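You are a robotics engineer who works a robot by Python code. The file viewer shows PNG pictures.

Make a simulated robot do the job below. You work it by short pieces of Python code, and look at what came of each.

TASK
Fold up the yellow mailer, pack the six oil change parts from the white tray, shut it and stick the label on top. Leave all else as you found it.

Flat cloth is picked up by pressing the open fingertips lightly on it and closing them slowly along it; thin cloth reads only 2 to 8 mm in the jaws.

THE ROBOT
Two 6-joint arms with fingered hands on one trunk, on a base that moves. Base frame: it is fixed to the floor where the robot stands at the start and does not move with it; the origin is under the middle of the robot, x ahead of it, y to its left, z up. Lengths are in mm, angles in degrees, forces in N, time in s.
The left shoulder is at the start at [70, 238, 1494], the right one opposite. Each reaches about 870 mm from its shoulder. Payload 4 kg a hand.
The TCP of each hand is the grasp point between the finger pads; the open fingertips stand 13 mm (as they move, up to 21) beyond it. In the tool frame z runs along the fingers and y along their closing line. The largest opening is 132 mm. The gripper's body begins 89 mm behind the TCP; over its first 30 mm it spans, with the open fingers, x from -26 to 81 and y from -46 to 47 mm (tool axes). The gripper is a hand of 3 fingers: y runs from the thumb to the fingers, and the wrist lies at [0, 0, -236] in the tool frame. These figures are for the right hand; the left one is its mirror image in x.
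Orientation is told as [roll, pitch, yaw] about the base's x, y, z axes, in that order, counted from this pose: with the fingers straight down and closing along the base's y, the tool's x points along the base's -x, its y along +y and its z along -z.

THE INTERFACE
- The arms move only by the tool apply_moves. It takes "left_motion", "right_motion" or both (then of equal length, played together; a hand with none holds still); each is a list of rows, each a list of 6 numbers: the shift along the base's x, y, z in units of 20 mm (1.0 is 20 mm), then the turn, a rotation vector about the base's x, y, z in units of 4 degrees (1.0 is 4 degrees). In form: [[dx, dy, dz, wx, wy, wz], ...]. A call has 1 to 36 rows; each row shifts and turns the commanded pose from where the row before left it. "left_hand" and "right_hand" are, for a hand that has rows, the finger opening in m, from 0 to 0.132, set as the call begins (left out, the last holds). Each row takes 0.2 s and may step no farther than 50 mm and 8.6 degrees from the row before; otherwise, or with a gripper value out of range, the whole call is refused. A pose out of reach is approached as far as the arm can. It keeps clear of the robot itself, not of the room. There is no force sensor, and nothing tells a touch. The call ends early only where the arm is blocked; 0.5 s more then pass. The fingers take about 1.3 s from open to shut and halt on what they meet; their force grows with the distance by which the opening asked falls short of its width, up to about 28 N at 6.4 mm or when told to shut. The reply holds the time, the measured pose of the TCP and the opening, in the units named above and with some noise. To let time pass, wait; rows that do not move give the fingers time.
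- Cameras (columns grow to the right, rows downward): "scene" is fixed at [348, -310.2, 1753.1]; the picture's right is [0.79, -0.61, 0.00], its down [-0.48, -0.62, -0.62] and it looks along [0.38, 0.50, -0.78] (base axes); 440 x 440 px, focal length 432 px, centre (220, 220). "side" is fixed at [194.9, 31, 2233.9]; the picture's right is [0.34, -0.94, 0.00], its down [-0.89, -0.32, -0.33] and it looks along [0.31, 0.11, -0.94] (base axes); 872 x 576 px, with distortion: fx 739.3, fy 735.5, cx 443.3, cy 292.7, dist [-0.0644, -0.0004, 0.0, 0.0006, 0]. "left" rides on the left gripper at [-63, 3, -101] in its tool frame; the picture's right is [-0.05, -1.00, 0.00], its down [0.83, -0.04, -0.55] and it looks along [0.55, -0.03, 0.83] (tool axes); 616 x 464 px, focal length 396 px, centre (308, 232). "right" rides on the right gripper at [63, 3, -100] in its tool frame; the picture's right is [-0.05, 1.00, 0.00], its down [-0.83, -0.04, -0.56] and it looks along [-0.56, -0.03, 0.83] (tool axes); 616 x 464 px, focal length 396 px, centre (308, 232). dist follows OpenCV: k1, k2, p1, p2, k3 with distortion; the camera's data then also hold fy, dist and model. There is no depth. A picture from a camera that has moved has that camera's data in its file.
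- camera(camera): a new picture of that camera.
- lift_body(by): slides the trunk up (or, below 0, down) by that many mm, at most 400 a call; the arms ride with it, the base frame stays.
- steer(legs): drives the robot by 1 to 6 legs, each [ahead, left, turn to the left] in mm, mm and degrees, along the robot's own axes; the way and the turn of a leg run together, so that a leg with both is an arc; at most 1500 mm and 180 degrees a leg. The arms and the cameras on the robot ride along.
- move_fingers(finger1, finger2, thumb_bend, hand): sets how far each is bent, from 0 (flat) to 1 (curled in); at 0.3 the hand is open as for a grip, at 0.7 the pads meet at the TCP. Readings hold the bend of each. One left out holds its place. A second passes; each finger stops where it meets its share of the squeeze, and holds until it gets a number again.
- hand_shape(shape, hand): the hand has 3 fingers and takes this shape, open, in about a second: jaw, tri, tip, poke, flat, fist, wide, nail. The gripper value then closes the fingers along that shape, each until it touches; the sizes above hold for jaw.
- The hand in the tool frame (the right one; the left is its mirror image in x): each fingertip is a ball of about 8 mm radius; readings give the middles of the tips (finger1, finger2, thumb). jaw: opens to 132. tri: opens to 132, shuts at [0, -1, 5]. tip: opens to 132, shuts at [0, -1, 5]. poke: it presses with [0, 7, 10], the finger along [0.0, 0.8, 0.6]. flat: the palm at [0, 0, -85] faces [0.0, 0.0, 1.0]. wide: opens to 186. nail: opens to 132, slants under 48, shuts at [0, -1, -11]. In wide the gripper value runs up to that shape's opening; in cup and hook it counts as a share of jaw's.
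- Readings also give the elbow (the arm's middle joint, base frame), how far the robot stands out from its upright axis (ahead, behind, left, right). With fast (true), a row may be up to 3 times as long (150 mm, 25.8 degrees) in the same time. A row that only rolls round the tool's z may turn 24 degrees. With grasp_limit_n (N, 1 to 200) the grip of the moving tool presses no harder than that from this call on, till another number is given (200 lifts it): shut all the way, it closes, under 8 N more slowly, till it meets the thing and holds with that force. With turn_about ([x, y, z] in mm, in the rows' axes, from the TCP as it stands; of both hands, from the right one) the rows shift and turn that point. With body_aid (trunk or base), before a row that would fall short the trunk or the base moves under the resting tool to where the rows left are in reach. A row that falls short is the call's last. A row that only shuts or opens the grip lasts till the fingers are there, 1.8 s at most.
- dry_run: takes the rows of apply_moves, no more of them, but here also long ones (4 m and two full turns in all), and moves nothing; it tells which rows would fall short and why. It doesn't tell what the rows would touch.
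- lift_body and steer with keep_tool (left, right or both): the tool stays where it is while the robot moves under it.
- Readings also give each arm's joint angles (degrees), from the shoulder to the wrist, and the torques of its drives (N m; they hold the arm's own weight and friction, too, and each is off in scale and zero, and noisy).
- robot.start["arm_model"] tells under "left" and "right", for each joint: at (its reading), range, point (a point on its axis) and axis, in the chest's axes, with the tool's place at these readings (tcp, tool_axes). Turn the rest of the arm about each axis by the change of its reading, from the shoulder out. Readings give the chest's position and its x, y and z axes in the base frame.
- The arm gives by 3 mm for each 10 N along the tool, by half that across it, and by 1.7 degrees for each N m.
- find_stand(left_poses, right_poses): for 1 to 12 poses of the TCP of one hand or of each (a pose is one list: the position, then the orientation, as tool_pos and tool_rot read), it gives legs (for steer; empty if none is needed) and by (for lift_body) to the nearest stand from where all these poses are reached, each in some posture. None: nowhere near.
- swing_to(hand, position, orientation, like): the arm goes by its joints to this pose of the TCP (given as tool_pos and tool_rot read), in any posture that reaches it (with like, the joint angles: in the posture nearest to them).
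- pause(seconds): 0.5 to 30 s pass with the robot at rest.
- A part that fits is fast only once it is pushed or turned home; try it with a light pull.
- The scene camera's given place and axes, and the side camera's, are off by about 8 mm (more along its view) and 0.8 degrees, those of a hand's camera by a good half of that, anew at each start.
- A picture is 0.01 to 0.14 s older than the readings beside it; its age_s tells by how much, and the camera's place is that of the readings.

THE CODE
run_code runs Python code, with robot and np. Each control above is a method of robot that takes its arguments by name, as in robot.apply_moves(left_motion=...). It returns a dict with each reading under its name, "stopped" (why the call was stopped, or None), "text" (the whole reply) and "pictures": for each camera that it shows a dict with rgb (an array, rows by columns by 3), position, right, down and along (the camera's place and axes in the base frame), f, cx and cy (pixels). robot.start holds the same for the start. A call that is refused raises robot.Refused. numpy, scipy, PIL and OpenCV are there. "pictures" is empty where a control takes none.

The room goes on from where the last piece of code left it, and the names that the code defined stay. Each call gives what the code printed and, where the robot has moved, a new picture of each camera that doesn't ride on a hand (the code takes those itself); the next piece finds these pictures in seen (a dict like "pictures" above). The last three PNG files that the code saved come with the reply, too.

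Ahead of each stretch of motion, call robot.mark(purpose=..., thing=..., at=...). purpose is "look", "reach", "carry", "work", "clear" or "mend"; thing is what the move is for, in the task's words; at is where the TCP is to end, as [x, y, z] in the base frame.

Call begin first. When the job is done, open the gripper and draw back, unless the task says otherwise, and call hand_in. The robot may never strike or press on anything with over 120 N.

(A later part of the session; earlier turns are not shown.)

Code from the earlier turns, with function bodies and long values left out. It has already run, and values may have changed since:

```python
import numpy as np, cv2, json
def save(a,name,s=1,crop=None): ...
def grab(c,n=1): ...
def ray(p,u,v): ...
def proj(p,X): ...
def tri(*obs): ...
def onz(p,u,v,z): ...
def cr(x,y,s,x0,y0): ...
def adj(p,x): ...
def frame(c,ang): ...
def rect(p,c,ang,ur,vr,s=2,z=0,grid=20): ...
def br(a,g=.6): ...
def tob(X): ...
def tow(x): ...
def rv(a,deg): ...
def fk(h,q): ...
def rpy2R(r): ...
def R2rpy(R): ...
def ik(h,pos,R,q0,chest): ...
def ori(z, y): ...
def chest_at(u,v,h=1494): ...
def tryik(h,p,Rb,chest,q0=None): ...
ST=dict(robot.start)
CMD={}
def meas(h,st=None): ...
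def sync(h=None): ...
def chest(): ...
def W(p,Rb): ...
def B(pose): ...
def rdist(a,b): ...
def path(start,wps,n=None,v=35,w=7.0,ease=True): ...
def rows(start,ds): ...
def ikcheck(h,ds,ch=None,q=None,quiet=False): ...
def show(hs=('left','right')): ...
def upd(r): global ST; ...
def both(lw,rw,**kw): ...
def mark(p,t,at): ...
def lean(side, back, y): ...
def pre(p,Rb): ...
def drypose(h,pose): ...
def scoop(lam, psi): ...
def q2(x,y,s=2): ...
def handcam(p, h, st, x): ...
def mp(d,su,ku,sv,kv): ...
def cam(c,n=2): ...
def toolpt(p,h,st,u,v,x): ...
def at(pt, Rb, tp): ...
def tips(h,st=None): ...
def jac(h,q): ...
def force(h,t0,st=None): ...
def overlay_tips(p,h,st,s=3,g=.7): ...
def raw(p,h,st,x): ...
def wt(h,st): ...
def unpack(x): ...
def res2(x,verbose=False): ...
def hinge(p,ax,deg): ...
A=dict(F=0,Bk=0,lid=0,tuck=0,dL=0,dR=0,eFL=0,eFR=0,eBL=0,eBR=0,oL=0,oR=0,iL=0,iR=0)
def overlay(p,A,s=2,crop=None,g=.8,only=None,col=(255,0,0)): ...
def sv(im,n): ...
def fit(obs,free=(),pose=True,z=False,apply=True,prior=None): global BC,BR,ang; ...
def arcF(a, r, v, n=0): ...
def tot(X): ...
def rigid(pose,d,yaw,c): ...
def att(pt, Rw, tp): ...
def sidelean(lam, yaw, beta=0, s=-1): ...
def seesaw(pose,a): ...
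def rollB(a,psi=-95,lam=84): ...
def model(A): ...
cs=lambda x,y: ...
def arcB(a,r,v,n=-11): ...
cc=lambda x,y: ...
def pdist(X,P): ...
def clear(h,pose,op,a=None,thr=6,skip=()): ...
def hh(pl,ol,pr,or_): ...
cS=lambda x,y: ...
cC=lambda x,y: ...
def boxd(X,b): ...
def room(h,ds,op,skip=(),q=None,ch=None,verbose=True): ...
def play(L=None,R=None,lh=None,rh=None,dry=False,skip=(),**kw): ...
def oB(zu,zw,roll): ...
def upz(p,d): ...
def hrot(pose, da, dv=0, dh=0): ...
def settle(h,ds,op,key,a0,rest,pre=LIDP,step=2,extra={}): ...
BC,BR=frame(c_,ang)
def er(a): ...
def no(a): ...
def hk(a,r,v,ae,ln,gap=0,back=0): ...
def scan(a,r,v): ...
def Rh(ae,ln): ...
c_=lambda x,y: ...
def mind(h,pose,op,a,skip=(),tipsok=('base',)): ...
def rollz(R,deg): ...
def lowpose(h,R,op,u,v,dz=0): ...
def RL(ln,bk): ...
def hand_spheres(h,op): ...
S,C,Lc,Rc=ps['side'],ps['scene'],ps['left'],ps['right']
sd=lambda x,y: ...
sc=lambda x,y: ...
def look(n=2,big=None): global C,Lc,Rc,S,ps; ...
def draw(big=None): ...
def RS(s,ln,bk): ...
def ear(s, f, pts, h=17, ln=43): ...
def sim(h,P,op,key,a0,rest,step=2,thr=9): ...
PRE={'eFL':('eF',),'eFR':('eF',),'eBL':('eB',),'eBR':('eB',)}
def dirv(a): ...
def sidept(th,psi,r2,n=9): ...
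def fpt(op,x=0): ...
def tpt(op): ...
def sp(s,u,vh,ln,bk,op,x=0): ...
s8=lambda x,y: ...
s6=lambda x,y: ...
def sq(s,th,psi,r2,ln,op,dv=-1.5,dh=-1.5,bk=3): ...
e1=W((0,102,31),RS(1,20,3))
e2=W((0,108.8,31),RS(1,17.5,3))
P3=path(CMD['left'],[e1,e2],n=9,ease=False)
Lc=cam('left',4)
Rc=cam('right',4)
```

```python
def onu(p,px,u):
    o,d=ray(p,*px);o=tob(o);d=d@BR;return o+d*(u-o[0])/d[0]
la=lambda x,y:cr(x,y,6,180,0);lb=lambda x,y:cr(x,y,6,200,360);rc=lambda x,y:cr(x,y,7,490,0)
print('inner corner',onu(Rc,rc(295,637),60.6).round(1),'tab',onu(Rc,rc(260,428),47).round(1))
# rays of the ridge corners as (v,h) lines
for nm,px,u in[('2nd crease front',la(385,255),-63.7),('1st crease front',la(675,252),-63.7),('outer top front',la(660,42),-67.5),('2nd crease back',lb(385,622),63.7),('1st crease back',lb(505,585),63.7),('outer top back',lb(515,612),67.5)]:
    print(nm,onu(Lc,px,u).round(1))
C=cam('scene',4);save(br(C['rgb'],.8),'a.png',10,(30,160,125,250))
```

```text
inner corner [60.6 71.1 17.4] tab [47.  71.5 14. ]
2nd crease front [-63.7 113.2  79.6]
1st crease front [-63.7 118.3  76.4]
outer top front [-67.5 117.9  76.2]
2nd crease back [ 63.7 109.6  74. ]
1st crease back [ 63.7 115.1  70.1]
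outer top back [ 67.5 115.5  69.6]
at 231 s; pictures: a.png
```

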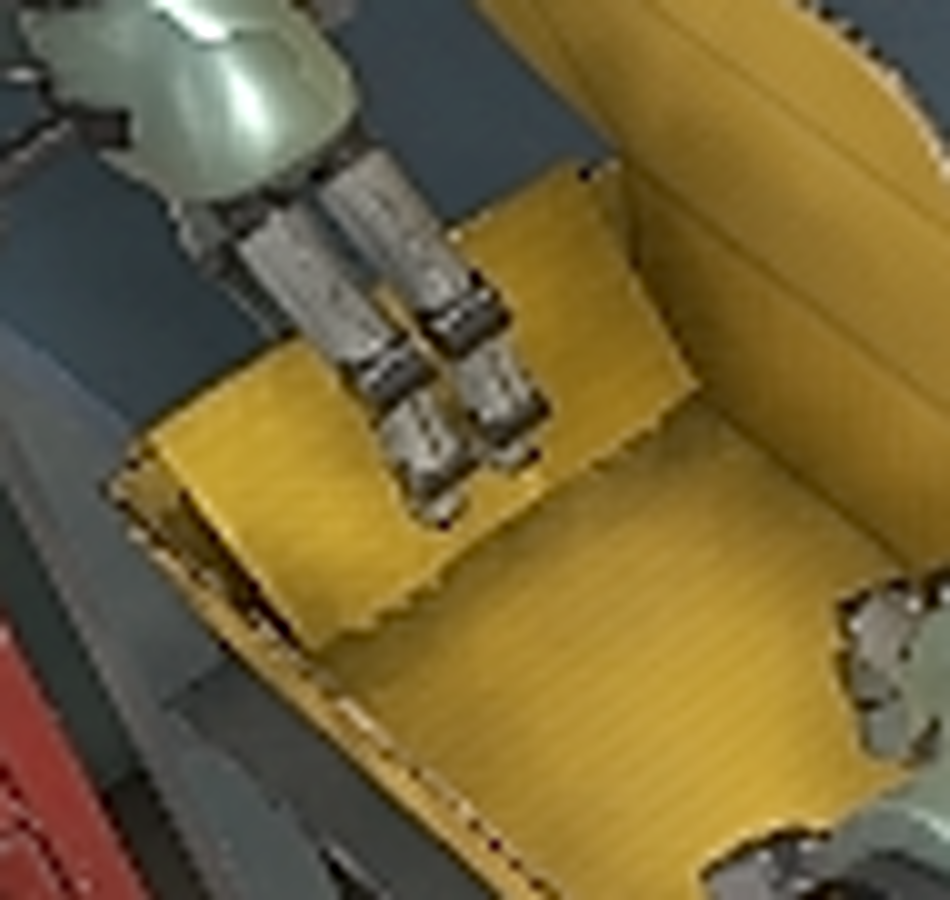

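```python
def hand_spheres(h,op):
    s=1 if h=='right' else -1;out=[]
    yt=op/2+9 if op>0.5 else 2.
    I=lambda ys:np.interp(yt,[2,8,54,75,102],ys)
    def dig(x,sg,rt,nm):
        J=np.array([(x,sg*36,-90),(x,sg*I([32,35,57,62,70]),I([-42,-42,-49,-52,-59])),(x,sg*I([12.5,17,53,67,87]),I([-18.5,-18.5,-18.5,-20,-32])),(x,sg*(yt if sg<0 else yt-1),(1.5 if op<=.5 and sg<0 else I([4.7,4.7,4.7,3,-13])))]);Rr=[12,12,10.5,rt]
        for i in range(3):
            for t in np.linspace(0,1,5)[:-1]: out.append((*(J[i]*(1-t)+J[i+1]*t),Rr[i]*(1-t)+Rr[i+1]*t,nm+str(i)))
        out.append((*J[3],rt,nm+'tip'))
    dig(0,-1,9,'T');dig(12*s,1,8,'A');dig(-12*s,1,8,'B')
    for y in(-20,0,20):
        for z in(-112,-135): out.append((0,y,z,28,'palm'))
    for z in(-165,-195): out.append((0,0,z,40,'fore'))
    out.append((0,0,-236,52,'wrist'));out.append((68*s,3,-103,17,'cam'));out.append((46*s,3,-118,12,'cam'))
    return np.array([o_[:4] for o_ in out],float),[o_[4] for o_ in out]
A.update(oL=87,iL=148,F=80,Bk=80)
RV=lean(-60,0,(1,0,0))
r1=upz(CMD['right'],26);r2=W((8,-130,42),rollz(lean(-52,8,(0,1,0)),55));r3=W((0,-205,40),RV)
Rp=path(CMD['right'],[r1+(14,),r2,r3],v=30)
print([(i,clear('right',d,0,thr=7)) for i,d in enumerate(Rp)])
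print(clear('right',r3,186,thr=25))
Rq=path(r3,[W((0,-96,38),RV)],v=16)
ikcheck('right',Rp+Rq);room('right',Rp+Rq,186)
PRE['eFR']=('eF',)
for d,a,b in zip(Rq,settle('right',Rq,186,'eFR',-4,-4,pre=('eF',)),settle('right',Rq,186,'eBR',-4,-4,pre=('eB',))):
    print(B(d)[0].round(),a,b,clear('right',d,186,{'eFR':a[0],'eBR':b[0]},thr=6))
for op in(170,155,145,138):print(op,clear('right',Rq[-1],op,{'eFR':50,'eBR':50,'F':90,'Bk':90},thr=6))
```

```text
[(0, ['base:Ttip -5', 'oR:T1 1', 'table:Ttip -3']), (1, []), (2, []), (3, []), (4, []), (5, []), (6, []), (7, []), (8, []), (9, []), (10, []), (11, []), (12, []), (13, []), (14, [])]
[]
right rows 23 ik err 0.0 margin 4 maxstep 6 end q [-12.   6.   0.  82.  68. -78. -16.] []
right room {'tray': (33, 'palm', 14)}
[  -0. -197.   40.] (-4, []) (-4, []) []
[  -0. -182.   40.] (-4, []) (-4, []) []
[  -0. -166.   39.] (-4, []) (-4, []) []
[  -0. -150.   39.] (-2, ['eFR:T2 -1']) (-4, []) ['eFR:T2 0', 'eBR:B2 2']
[   0. -135.   39.] (6, ['eFR:T1 -1']) (8, ['eBR:B1 -1']) ['eFR:T1 0', 'eBR:B1 1']
[  -0. -119.   38.] (16, ['eFR:T1 -1']) (18, ['eBR:B1 -0']) ['eFR:T1 0', 'eBR:B1 2']
[   0. -104.   38.] (28, ['eFR:T1 -1']) (28, ['eBR:B0 -2']) ['Bk:A2 5', 'dR:A1 2', 'eFR:T1 1', 'eBR:B0 0']
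[  0. -96.  38.] (36, ['eFR:T0 -1']) (108, ['eBR:A2 -0']) ['F:T2 5', 'Bk:A2 -1', 'dR:A1 -3', 'eFR:T0 0', 'eBR:A2 -0']
170 ['F:T2 5', 'Bk:A2 3', 'dR:A0 -0', 'eFR:T2 5', 'eBR:A1 2']
155 ['F:T2 -1', 'Bk:A2 -4', 'lid:A2 4', 'dR:A1 -2', 'eFR:T2 -1', 'eBR:A2 -3']
145 ['F:T2 -5', 'Bk:A2 -7', 'lid:A2 2', 'dR:A1 -2', 'eFR:T2 -5', 'eBR:A2 -7']
138 ['F:T2 -7', 'Bk:A2 -10', 'lid:A2 1', 'dR:A1 -3', 'eFR:T2 -8', 'eBR:A1 -8']
at 231 s; pictures: none, as the robot has not moved
```

```python
RV=lean(-63,0,(1,0,0))
r3=W((0,-205,32),RV)
Rp=path(CMD['right'],[r1+(14,),r2,r3],v=30)
Rq=path(r3,[W((0,-150,28),RV),W((0,-101,27),RV)],v=16)
for op in(186,160,145):print(op,clear('right',Rq[-1],op,{'eFR':45,'eBR':45},thr=6))
mark('mend','yellow mailer: squeeze front and back wall upright so the inner wall can close',Rq[-1][0])
play(L=[CMD['left']],lh=0,grasp_limit_n=9)
play(R=Rp)
upd(robot.hand_shape(shape='wide',hand='right'));print(ST['right_width'],ST['right_fingertips'],ST['left_width'],tips('left'))
look();show()
```

```text
186 ['Bk:A2 5', 'eBR:A2 5']
160 ['F:T2 -0', 'Bk:A2 -5', 'eFR:T2 -1', 'eBR:A2 -6']
145 ['F:T2 -7', 'Bk:A2 -9', 'eFR:T2 -7', 'eBR:A2 -11']
146.5 [[12.4, 98.5, -8.5], [-12.2, 96.1, -6.8], [-0.1, -94.8, -8.9]] 35.2 [[-14.1  79.8  37.6]
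 [  9.2  80.6  38.7]
 [ -1.8 126.5  25.7]]
left box pos [ -2.2 108.5  34. ] meas-cmd [-2.2 -0.3  3. ] rot dev [0.1 0.1 0. ] w 35.2 jaw q [-14.9, -7.8, 0.0, 103.6, 10.2, -87.6, -96.4] tq [2.12, -1.09, -0.1, 4.89, -0.05, -0.09, 0.0]
right box pos [   1.6 -204.    32. ] meas-cmd [1.6 1.  0. ] rot dev [-0.4 -0.4 -0.5] w 146.5 wide q [-11.0, 20.6, 0.0, 72.9, 87.1, -79.9, -25.7] tq [3.76, 5.87, 0.01, 4.28, 0.52, -0.23, -0.04]
at 237 s; pictures: scene, side, a.png, b.png, c.png
```

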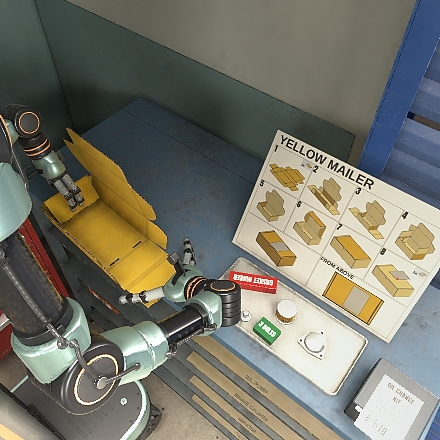

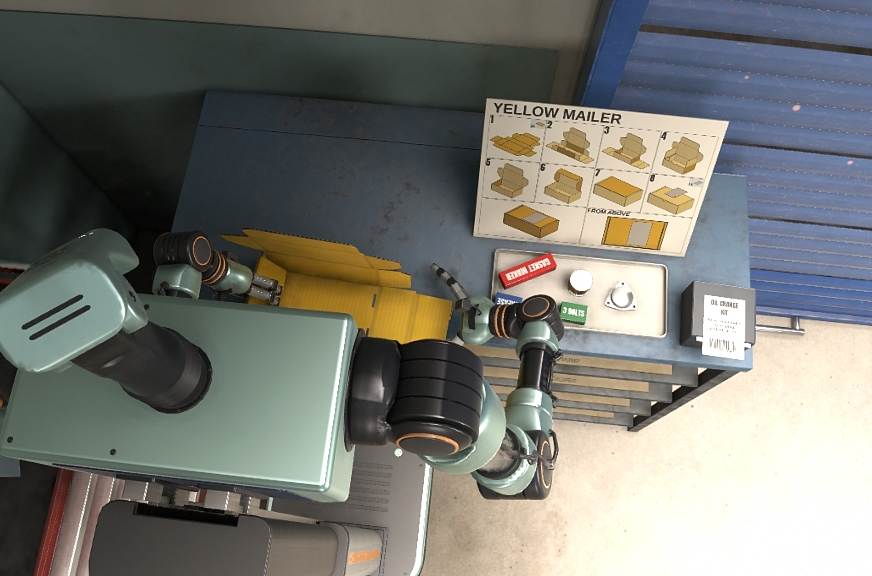

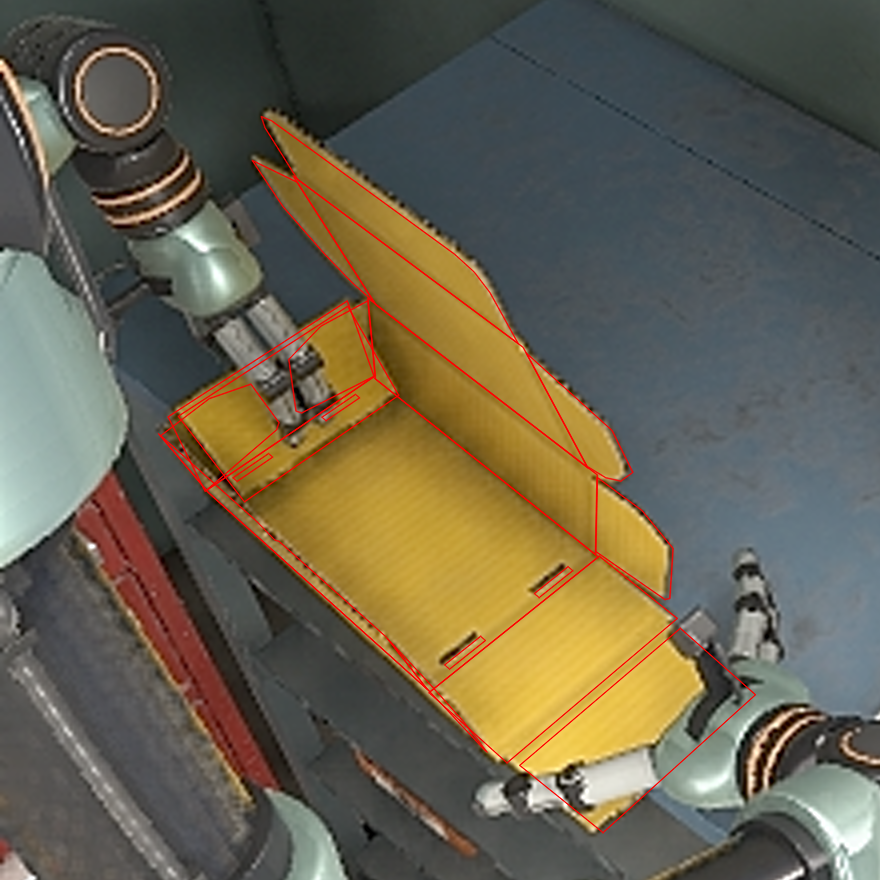

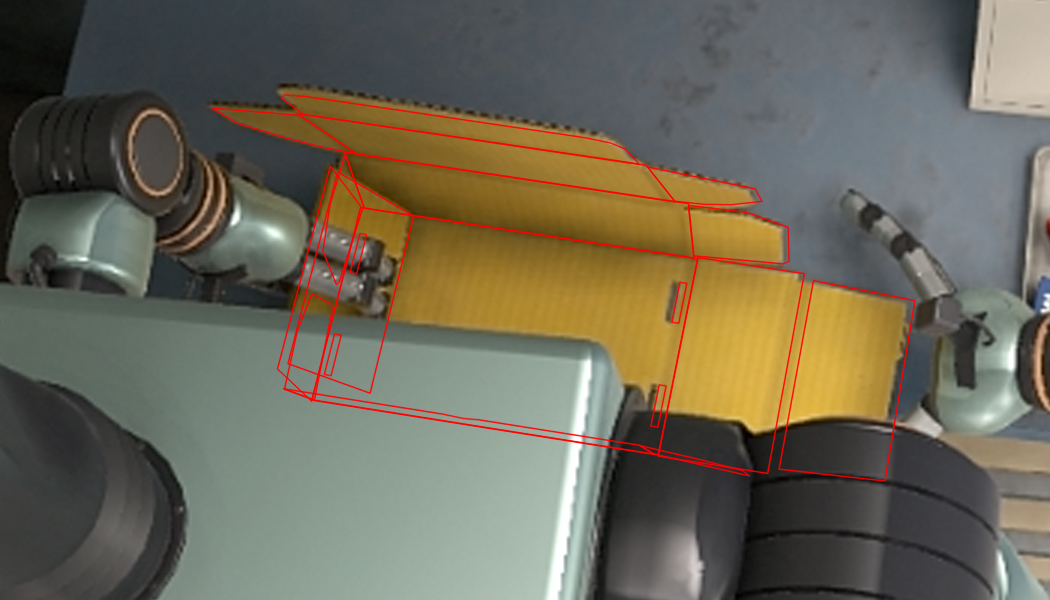

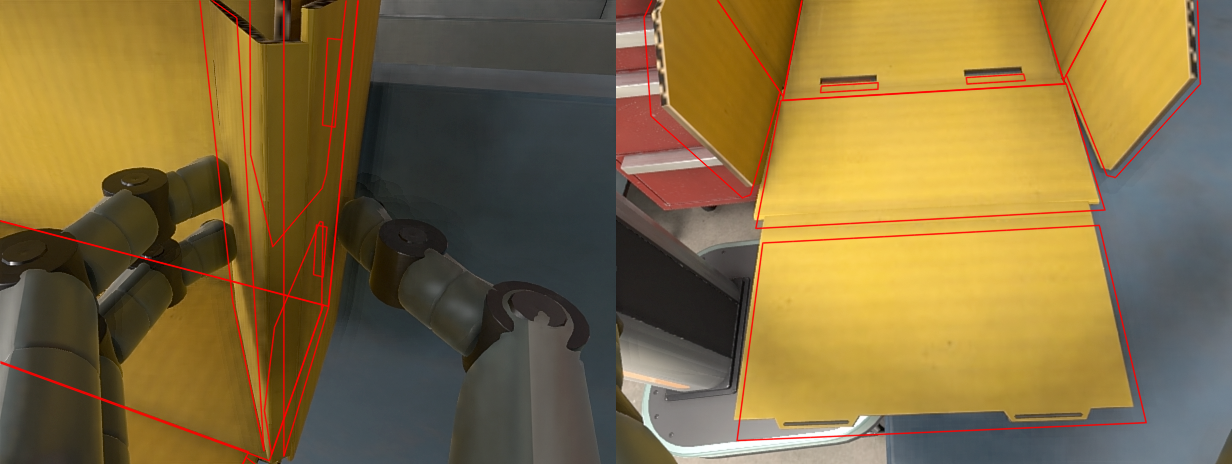

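```python
rr=lambda x,y:(x-616,y)
fit([(Rc,'base',(35.1,-106.7),rr(993,73)),(Rc,'base',(-35.1,-106.7),rr(848,80)),(Rc,'iR',(60.6,-256.3),rr(1133,406)),(Rc,'iR',(-60.6,-256.3),rr(735,418)),(Rc,'oR',(67.5,-182.9),rr(1099,202)),(Rc,'oR',(-67.5,-182.9),rr(755,219)),
(Rc,'eBR',(71,-171),rr(1110,171)),(Rc,'eBR',(117.7,-172.4),rr(1192,79)),(Rc,'eFR',(-71,-171),rr(752,186)),(Rc,'eFR',(-117.7,-172.4),rr(666,103)),
(C,'base',(35.1,-106.7),sc(548,577)),(C,'base',(-35.1,-106.7),sc(458,648)),(S,'dL',(237.6,162),sd(212,102)),(S,'dR',(237.6,-162),sd(748,186)),(C,'Bk',(136.2,110.3),sc(369,293))],free=('F','Bk','eFR','eBR','lid'))
print(tot(BC),tips('left'))
Rq=path(CMD['right'],[W((0,-150,28),RV),W((0,-101,27),RV)],v=16)
play(R=Rq,rh=186)
print(ST['right_width'],ST['right_fingertips'],ST['right_bend'],ST['left_width'])
A.update(eFR=30,eBR=30);look();show()
```

```text
base (35.1, -106.7) [ 0.3 -0.2]; base (-35.1, -106.7) [0.8 0.2]; iR (60.6, -256.3) [1.7 2.4]; iR (-60.6, -256.3) [-1.9  3.2]; oR (67.5, -182.9) [-0.2 -0.4]; oR (-67.5, -182.9) [-0.4 -2.4]; eBR (71, -171) [-0.7 -0.6]; eBR (117.7, -172.4) [ 0.5 -4.5]; eFR (-71, -171) [0.1 0.2]; eFR (-117.7, -172.4) [-0.2 -3.1]; base (35.1, -106.7) [0.1 0.3]; base (-35.1, -106.7) [ 0.2 -0. ]; dL (237.6, 162) [-1.8 -0.5]; dR (237.6, -162) [-0.   0.3]; Bk (136.2, 110.3) [-1.3  0.4]; 
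shift [ 0.9  4.5 -0.7 -0. ] {'F': 82.5, 'Bk': 81.8, 'eFR': -1.7, 'eBR': -5.8, 'lid': 18.2}
[-139.2    5.8    0. ] [[-15.9  75.1  37.6]
 [  7.4  76.2  38.7]
 [ -4.1 122.   25.7]]
185.1 [[11.8, 99.1, -11.4], [-12.4, 103.6, -12.7], [-0.3, -102.0, -16.0]] [0.04, 0.01, 0.0] 34.9
left box pos [ -3.  105.2  32.9] meas-cmd [-0.9  0.9  1.9] rot dev [0.2 0.2 0. ] w 34.9 jaw q [-14.9, -7.6, 0.0, 103.7, 10.2, -87.6, -96.4] tq [1.82, -2.71, -0.16, 4.42, 0.88, -0.28, 0.03]
right box pos [   1.2 -100.5   26.7] meas-cmd [ 1.2  0.5 -0.3] rot dev [-0.2 -0.3 -0.2] w 185.1 wide q [-11.3, 6.5, 0.0, 77.0, 72.9, -76.6, -20.9] tq [3.86, -0.89, -0.2, 4.4, 0.52, -0.14, -0.08]
at 239 s; pictures: scene, side, a.png, b.png, c.png
```

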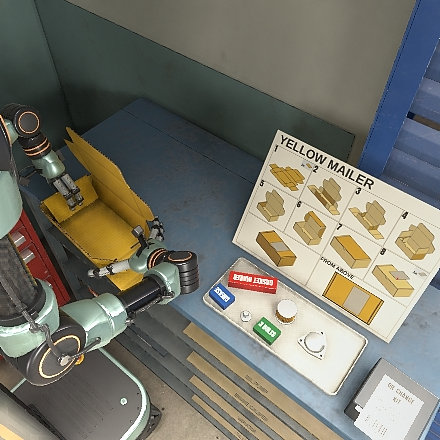

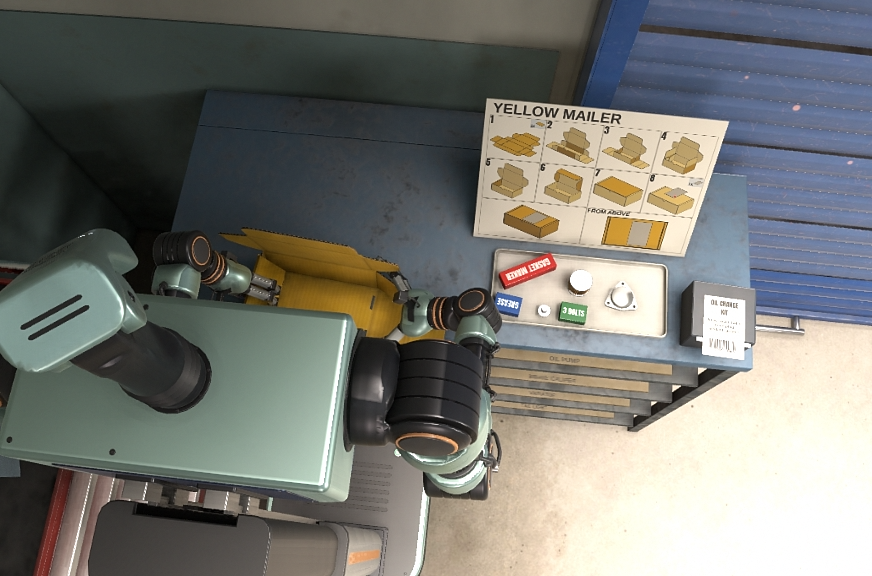

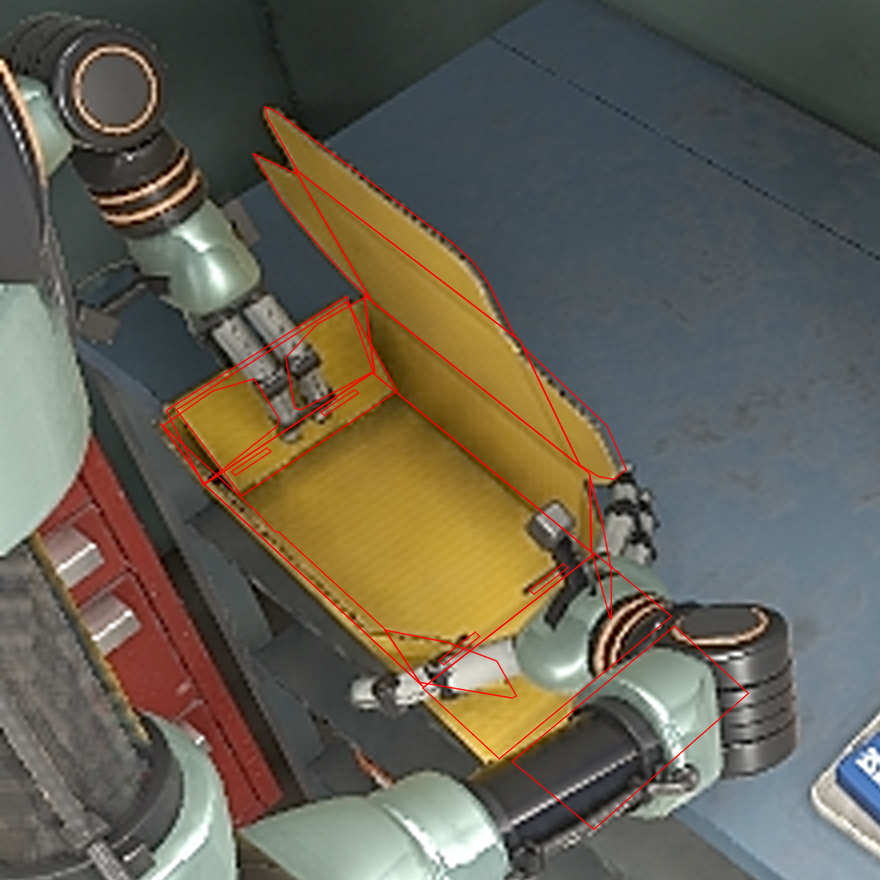

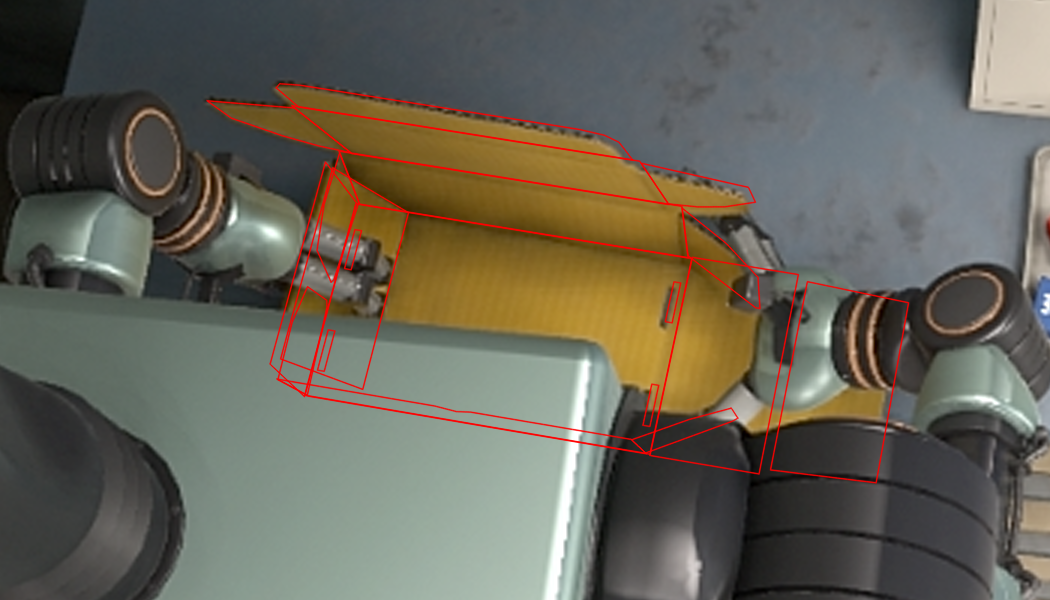

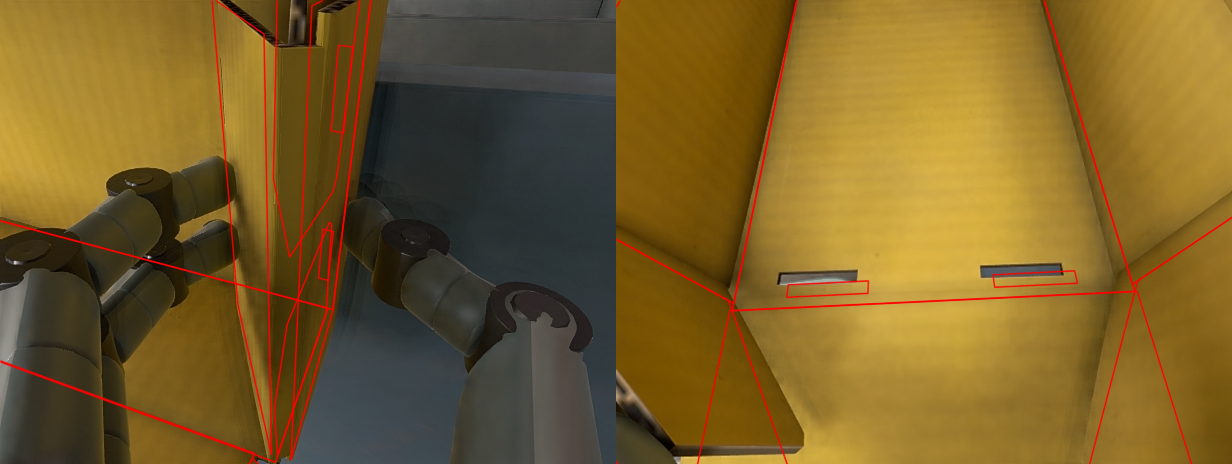

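```python
p=W((-3,-95,27),RV)
play(R=path(CMD['right'],[p],n=6),rh=120,grasp_limit_n=15)
print(ST['right_width'],ST['right_fingertips'],ST['left_width'],tips('left'))
A.update(F=90,Bk=90,eFR=40,eBR=40);look();show()
```

```text
172.8 [[12.3, 88.7, -4.8], [-12.4, 92.7, -7.1], [-0.5, -95.1, -10.0]] 34.9 [[-15.4  77.9  35.6]
 [  8.7  77.6  37.5]
 [ -2.6 125.1  24.9]]
left box pos [ -3.1 105.3  32.9] meas-cmd [-1.   1.1  1.9] rot dev [0.2 0.2 0. ] w 34.9 jaw q [-14.9, -7.6, 0.0, 103.7, 10.2, -87.6, -96.4] tq [1.89, -2.99, -0.09, 4.45, 0.77, -0.3, 0.01]
right box pos [ -2.3 -93.2  26.5] meas-cmd [ 0.7  1.8 -0.5] rot dev [-0.2 -0.4 -0.2] w 172.8 wide q [-12.1, 5.6, 0.0, 78.0, 71.9, -76.3, -20.8] tq [2.83, -1.25, -0.22, 4.56, 0.45, -0.21, 0.0]
at 241 s; pictures: scene, side, a.png, b.png, c.png
```

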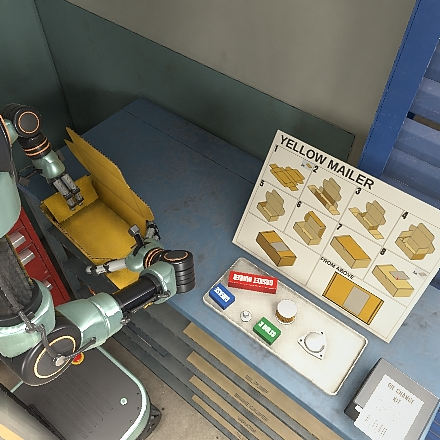

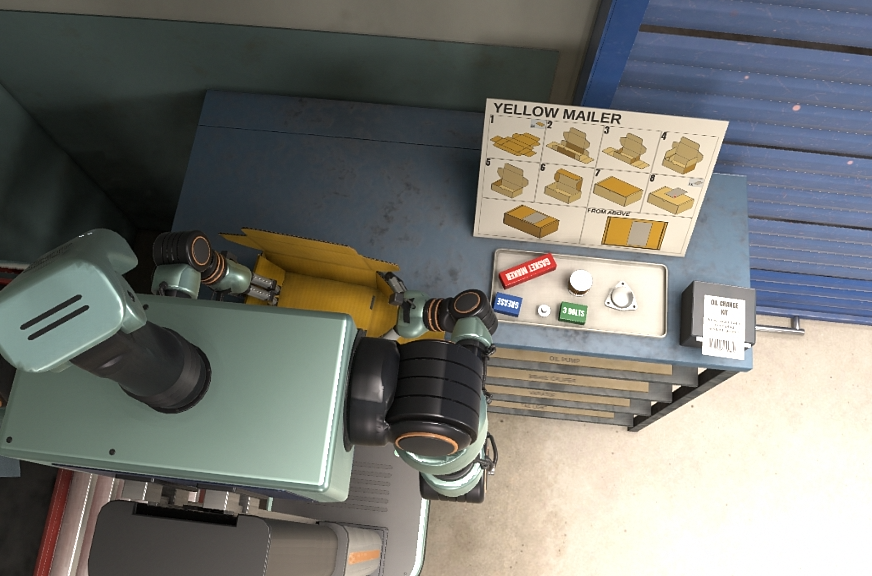

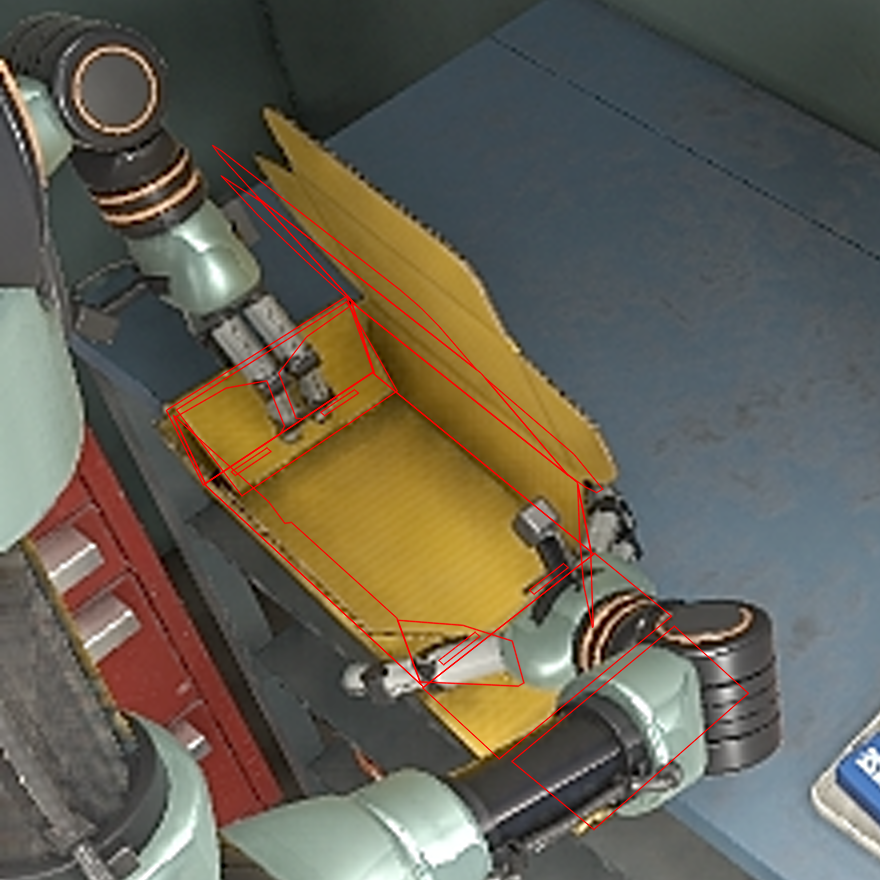

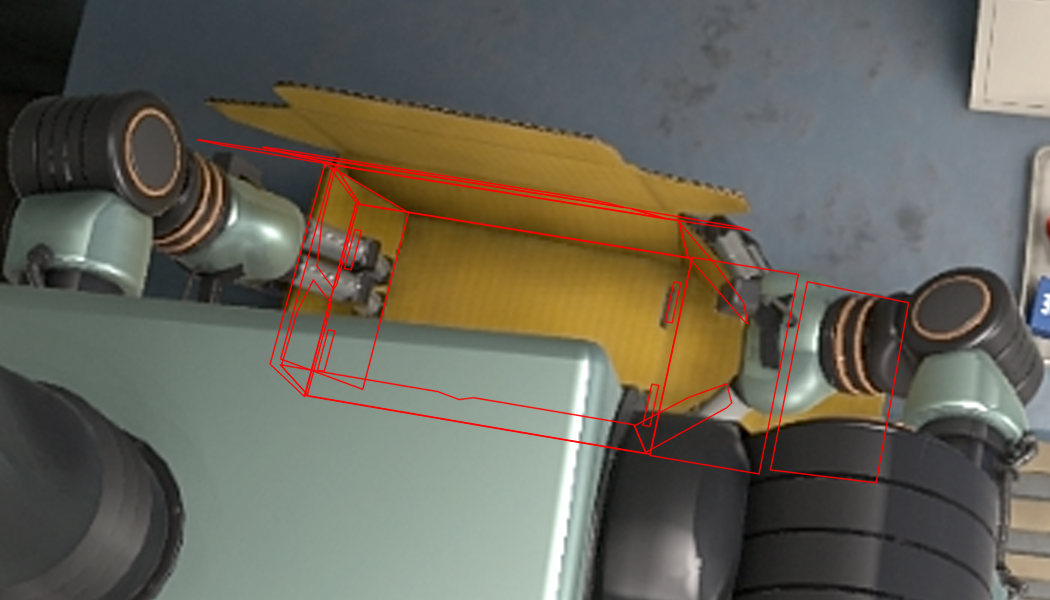

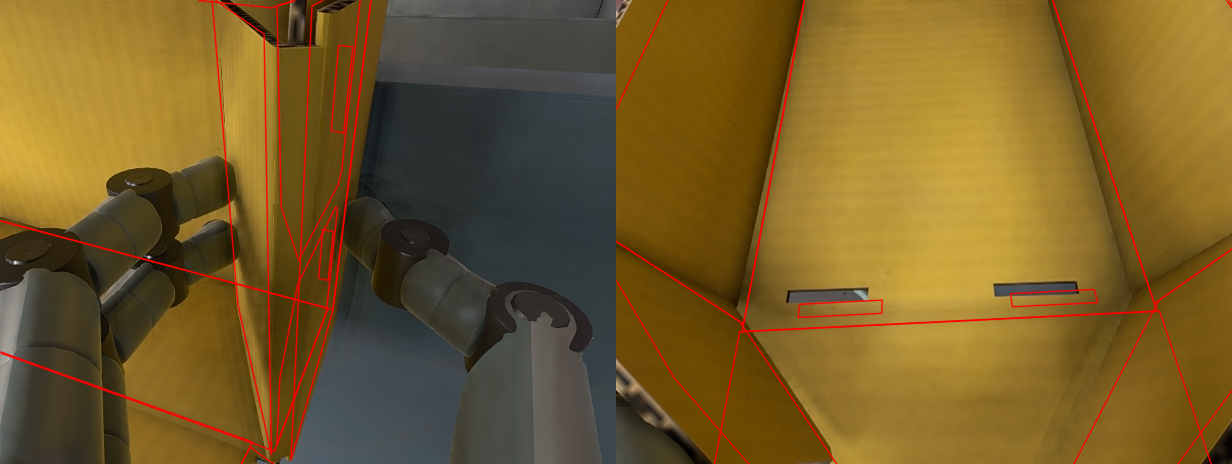

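```python
lp=(CMD['left'][0]+BR@[0,-6,0],RS(1,20,3));lp=(lp[0],BR@lp[1])
play(L=path(CMD['left'],[lp],n=4),lh=50)
print(ST['right_width'],ST['left_width'])
play(R=[CMD['right']]*4,rh=120,grasp_limit_n=18)
print(ST['right_width'],ST['right_fingertips'],ST['left_width'],tips('left'))
look();show()
```

```text
168.1 53.2
163.9 [[11.5, 80.8, 0.0], [-12.8, 86.5, -4.3], [0.0, -88.9, -5.5]] 47.1 [[-17.2  66.7  38.7]
 [  7.2  67.   38.6]
 [ -3.5 127.7  15.5]]
left box pos [-4.2 98.1 32.1] meas-cmd [-2.1 -0.1  1.1] rot dev [-0.   0.3  0.3] w 47.1 jaw q [-14.5, -6.8, 0.0, 102.7, 13.5, -87.5, -96.7] tq [3.33, -2.38, -0.11, 6.05, 0.58, -0.1, -0.02]
right box pos [ -1.7 -92.3  25.9] meas-cmd [ 1.3  2.7 -1.1] rot dev [-0.1 -0.4 -0.3] w 163.9 wide q [-12.0, 5.5, 0.0, 77.9, 71.9, -76.3, -20.7] tq [3.29, -0.31, -0.23, 4.79, 0.61, -0.21, -0.04]
at 244 s; pictures: scene, side, a.png, b.png, c.png
```

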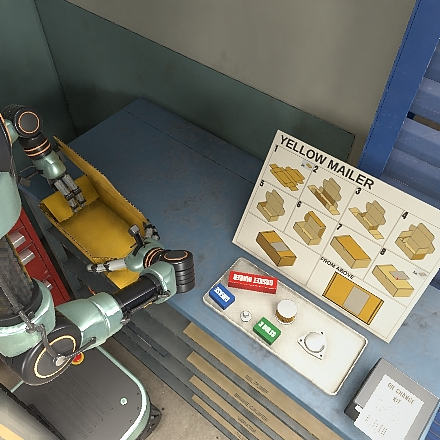

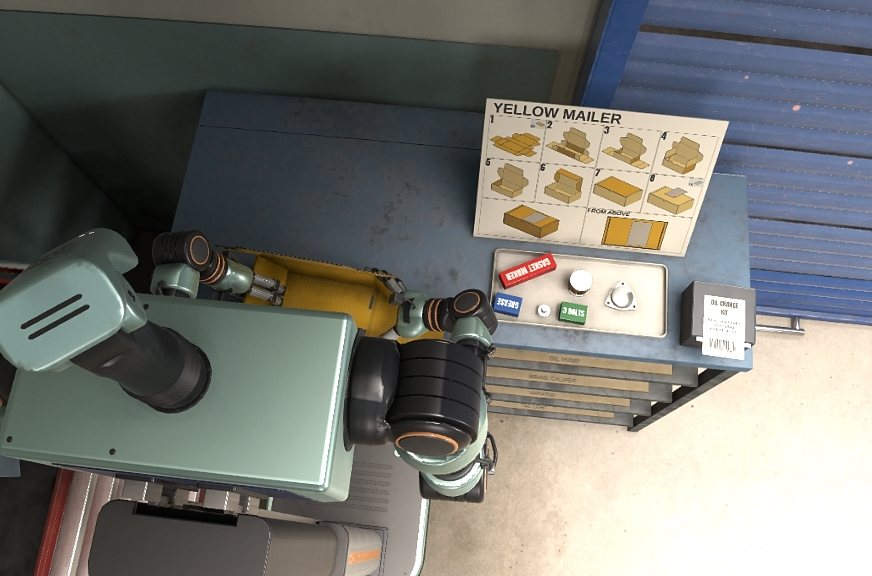

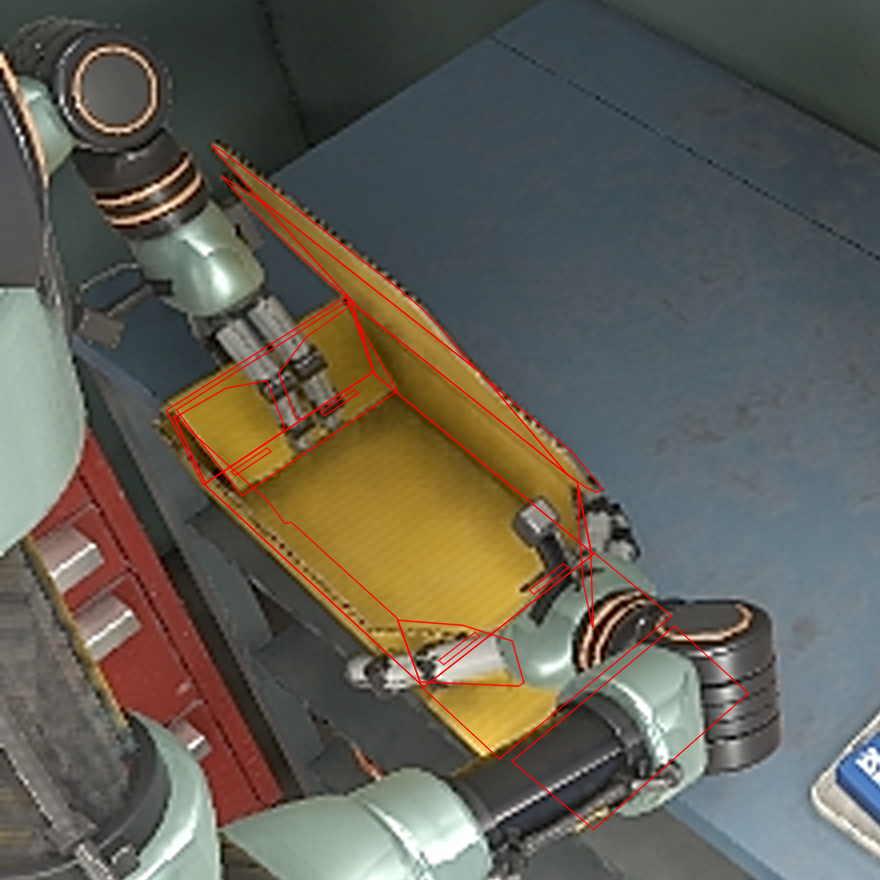

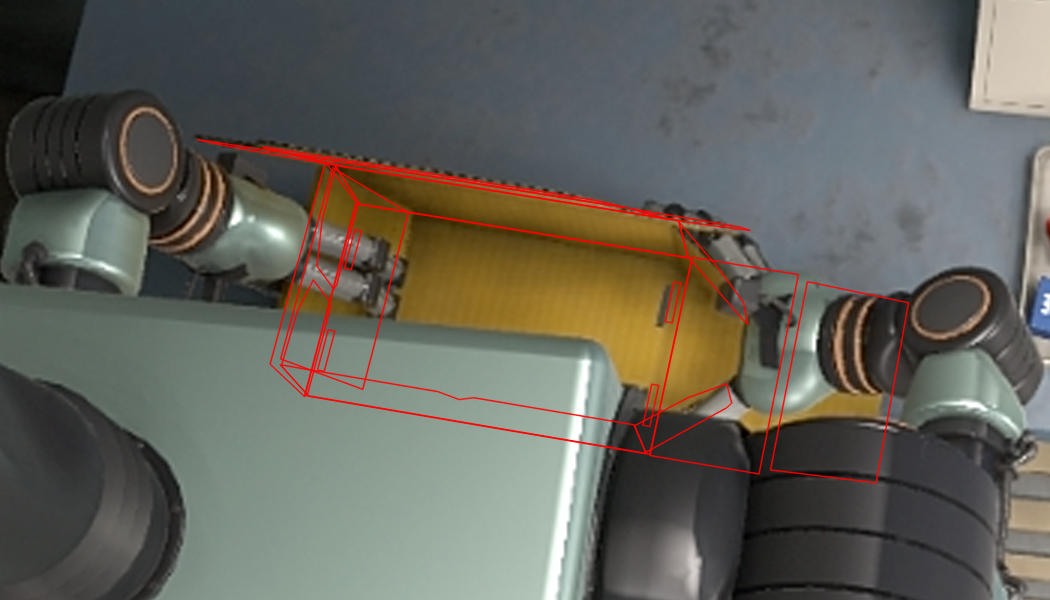

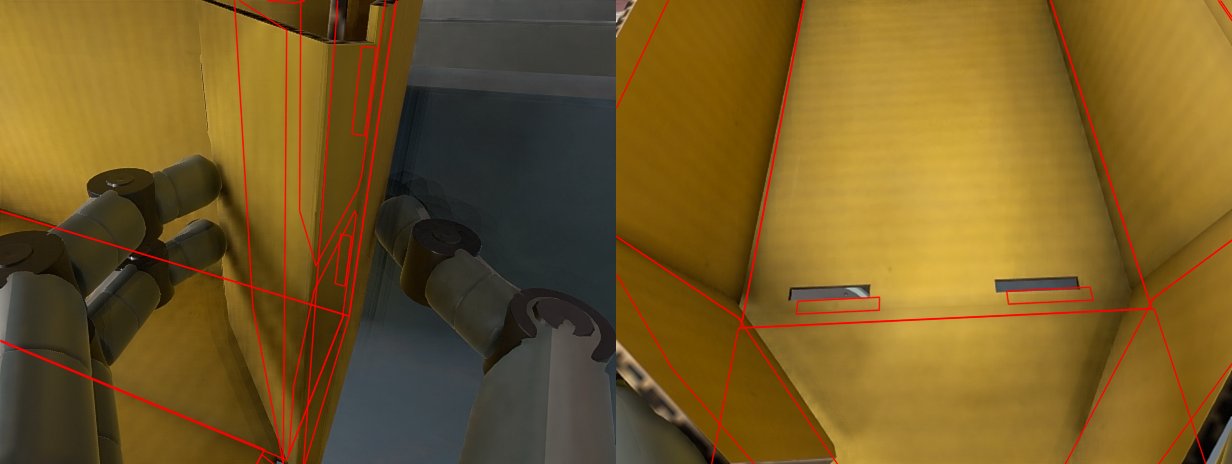

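```python
play(R=[CMD['right']]*5,rh=120,grasp_limit_n=26)
print(ST['right_width'],ST['right_fingertips'],ST['left_width'],tips('left'))
look();sv(overlay(C,A,6,crop=(25,160,200,320)),'a.png');show()
```

```text
163.8 [[12.4, 79.8, 1.9], [-12.8, 86.5, -4.3], [0.1, -89.2, -4.5]] 47.7 [[-17.1  65.4  38.3]
 [  7.3  67.   38.4]
 [ -3.5 127.9  15.5]]
left box pos [-4.2 98.2 32. ] meas-cmd [-2.1 -0.1  1. ] rot dev [0.1 0.3 0.3] w 47.7 jaw q [-14.5, -6.8, 0.0, 102.6, 13.5, -87.5, -96.8] tq [3.01, -2.13, -0.1, 6.03, 0.57, -0.08, -0.02]
right box pos [ -1.7 -92.3  25.9] meas-cmd [ 1.3  2.7 -1.1] rot dev [-0.1 -0.4 -0.3] w 163.8 wide q [-12.0, 5.5, 0.0, 77.9, 71.9, -76.3, -20.7] tq [3.36, -0.14, -0.15, 4.48, 0.54, -0.24, -0.03]
at 245 s; pictures: scene, side, b.png, c.png, a.png
```

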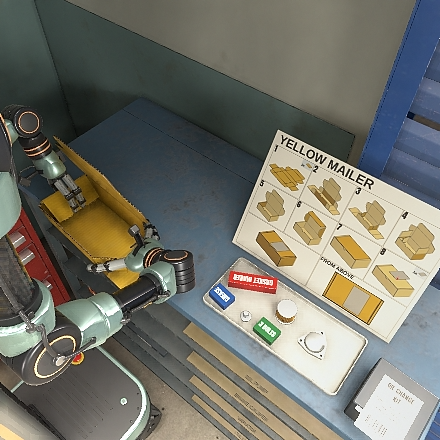

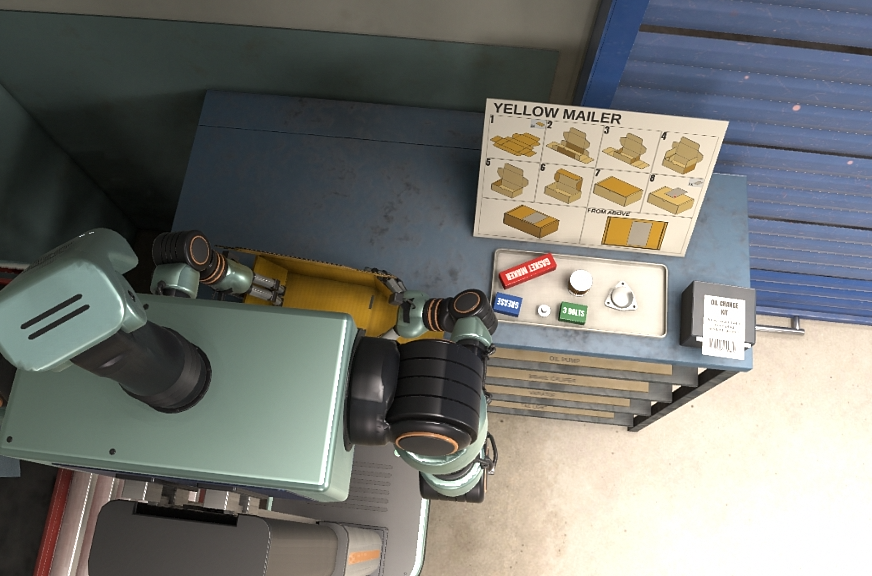

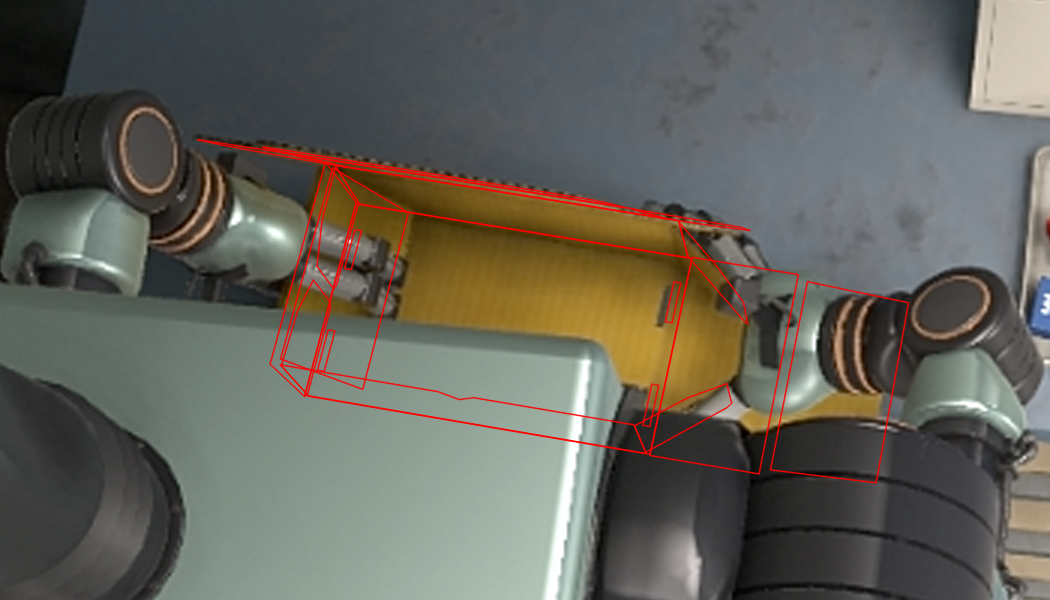

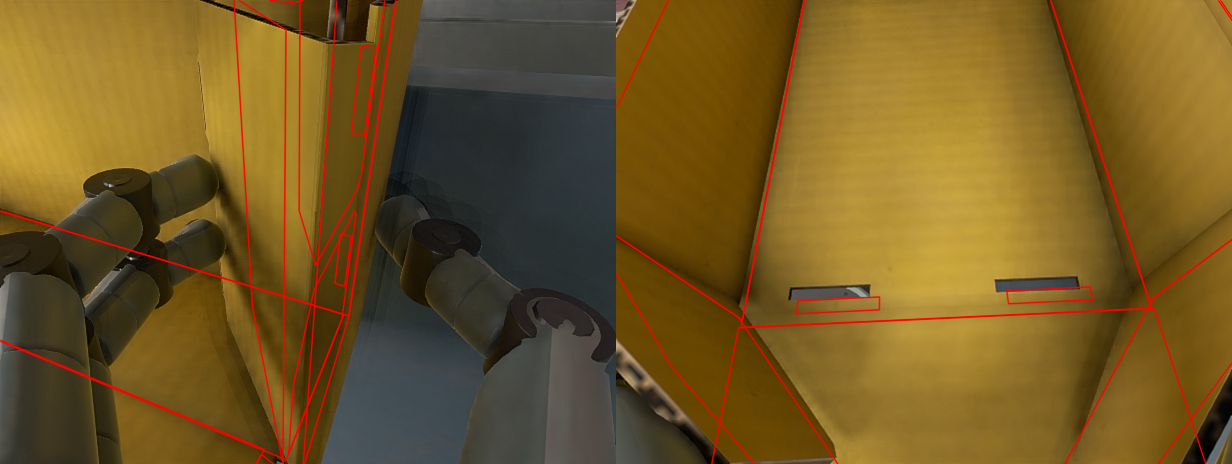

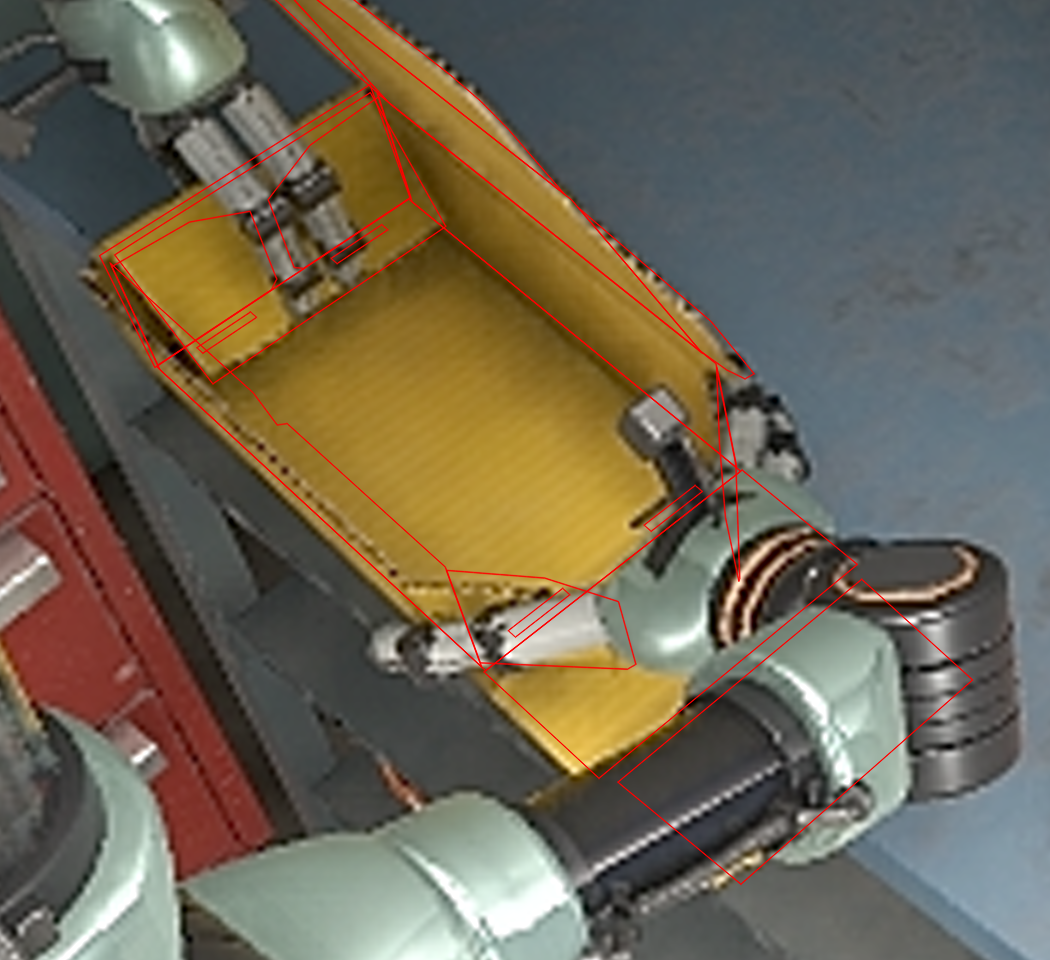

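```python
print(ST['right_bend'],ST['left_bend'])
r=upd(robot.move_fingers(thumb_bend=0.27,hand='right'))
print(ST['right_width'],ST['right_fingertips'],ST['right_bend'],ST['left_width'],tips('left'))
look();sv(overlay(C,A,6,crop=(25,160,200,320)),'a.png');show()
```

```text
[0.24, 0.19, 0.03] [0.55, 0.55, 0.56]
155.3 [[12.4, 79.8, 1.9], [-12.8, 86.5, -4.3], [0.1, -89.3, -3.8]] [0.24, 0.19, 0.15] 47.7 [[-17.1  65.4  38.3]
 [  7.3  67.   38.4]
 [ -3.5 127.9  15.5]]
left box pos [-4.2 98.2 32. ] meas-cmd [-2.1 -0.1  1. ] rot dev [0.1 0.3 0.3] w 47.7 jaw q [-14.5, -6.8, 0.0, 102.6, 13.5, -87.5, -96.8] tq [3.22, -2.17, -0.1, 6.0, 0.58, -0.12, -0.03]
right box pos [ -1.8 -92.3  25.9] meas-cmd [ 1.2  2.7 -1.1] rot dev [-0.1 -0.4 -0.3] w 155.3 fingers q [-12.1, 5.5, 0.0, 77.9, 71.9, -76.3, -20.8] tq [3.56, -0.11, -0.21, 4.63, 0.58, -0.22, -0.04]
at 246 s; pictures: scene, side, b.png, c.png, a.png
```

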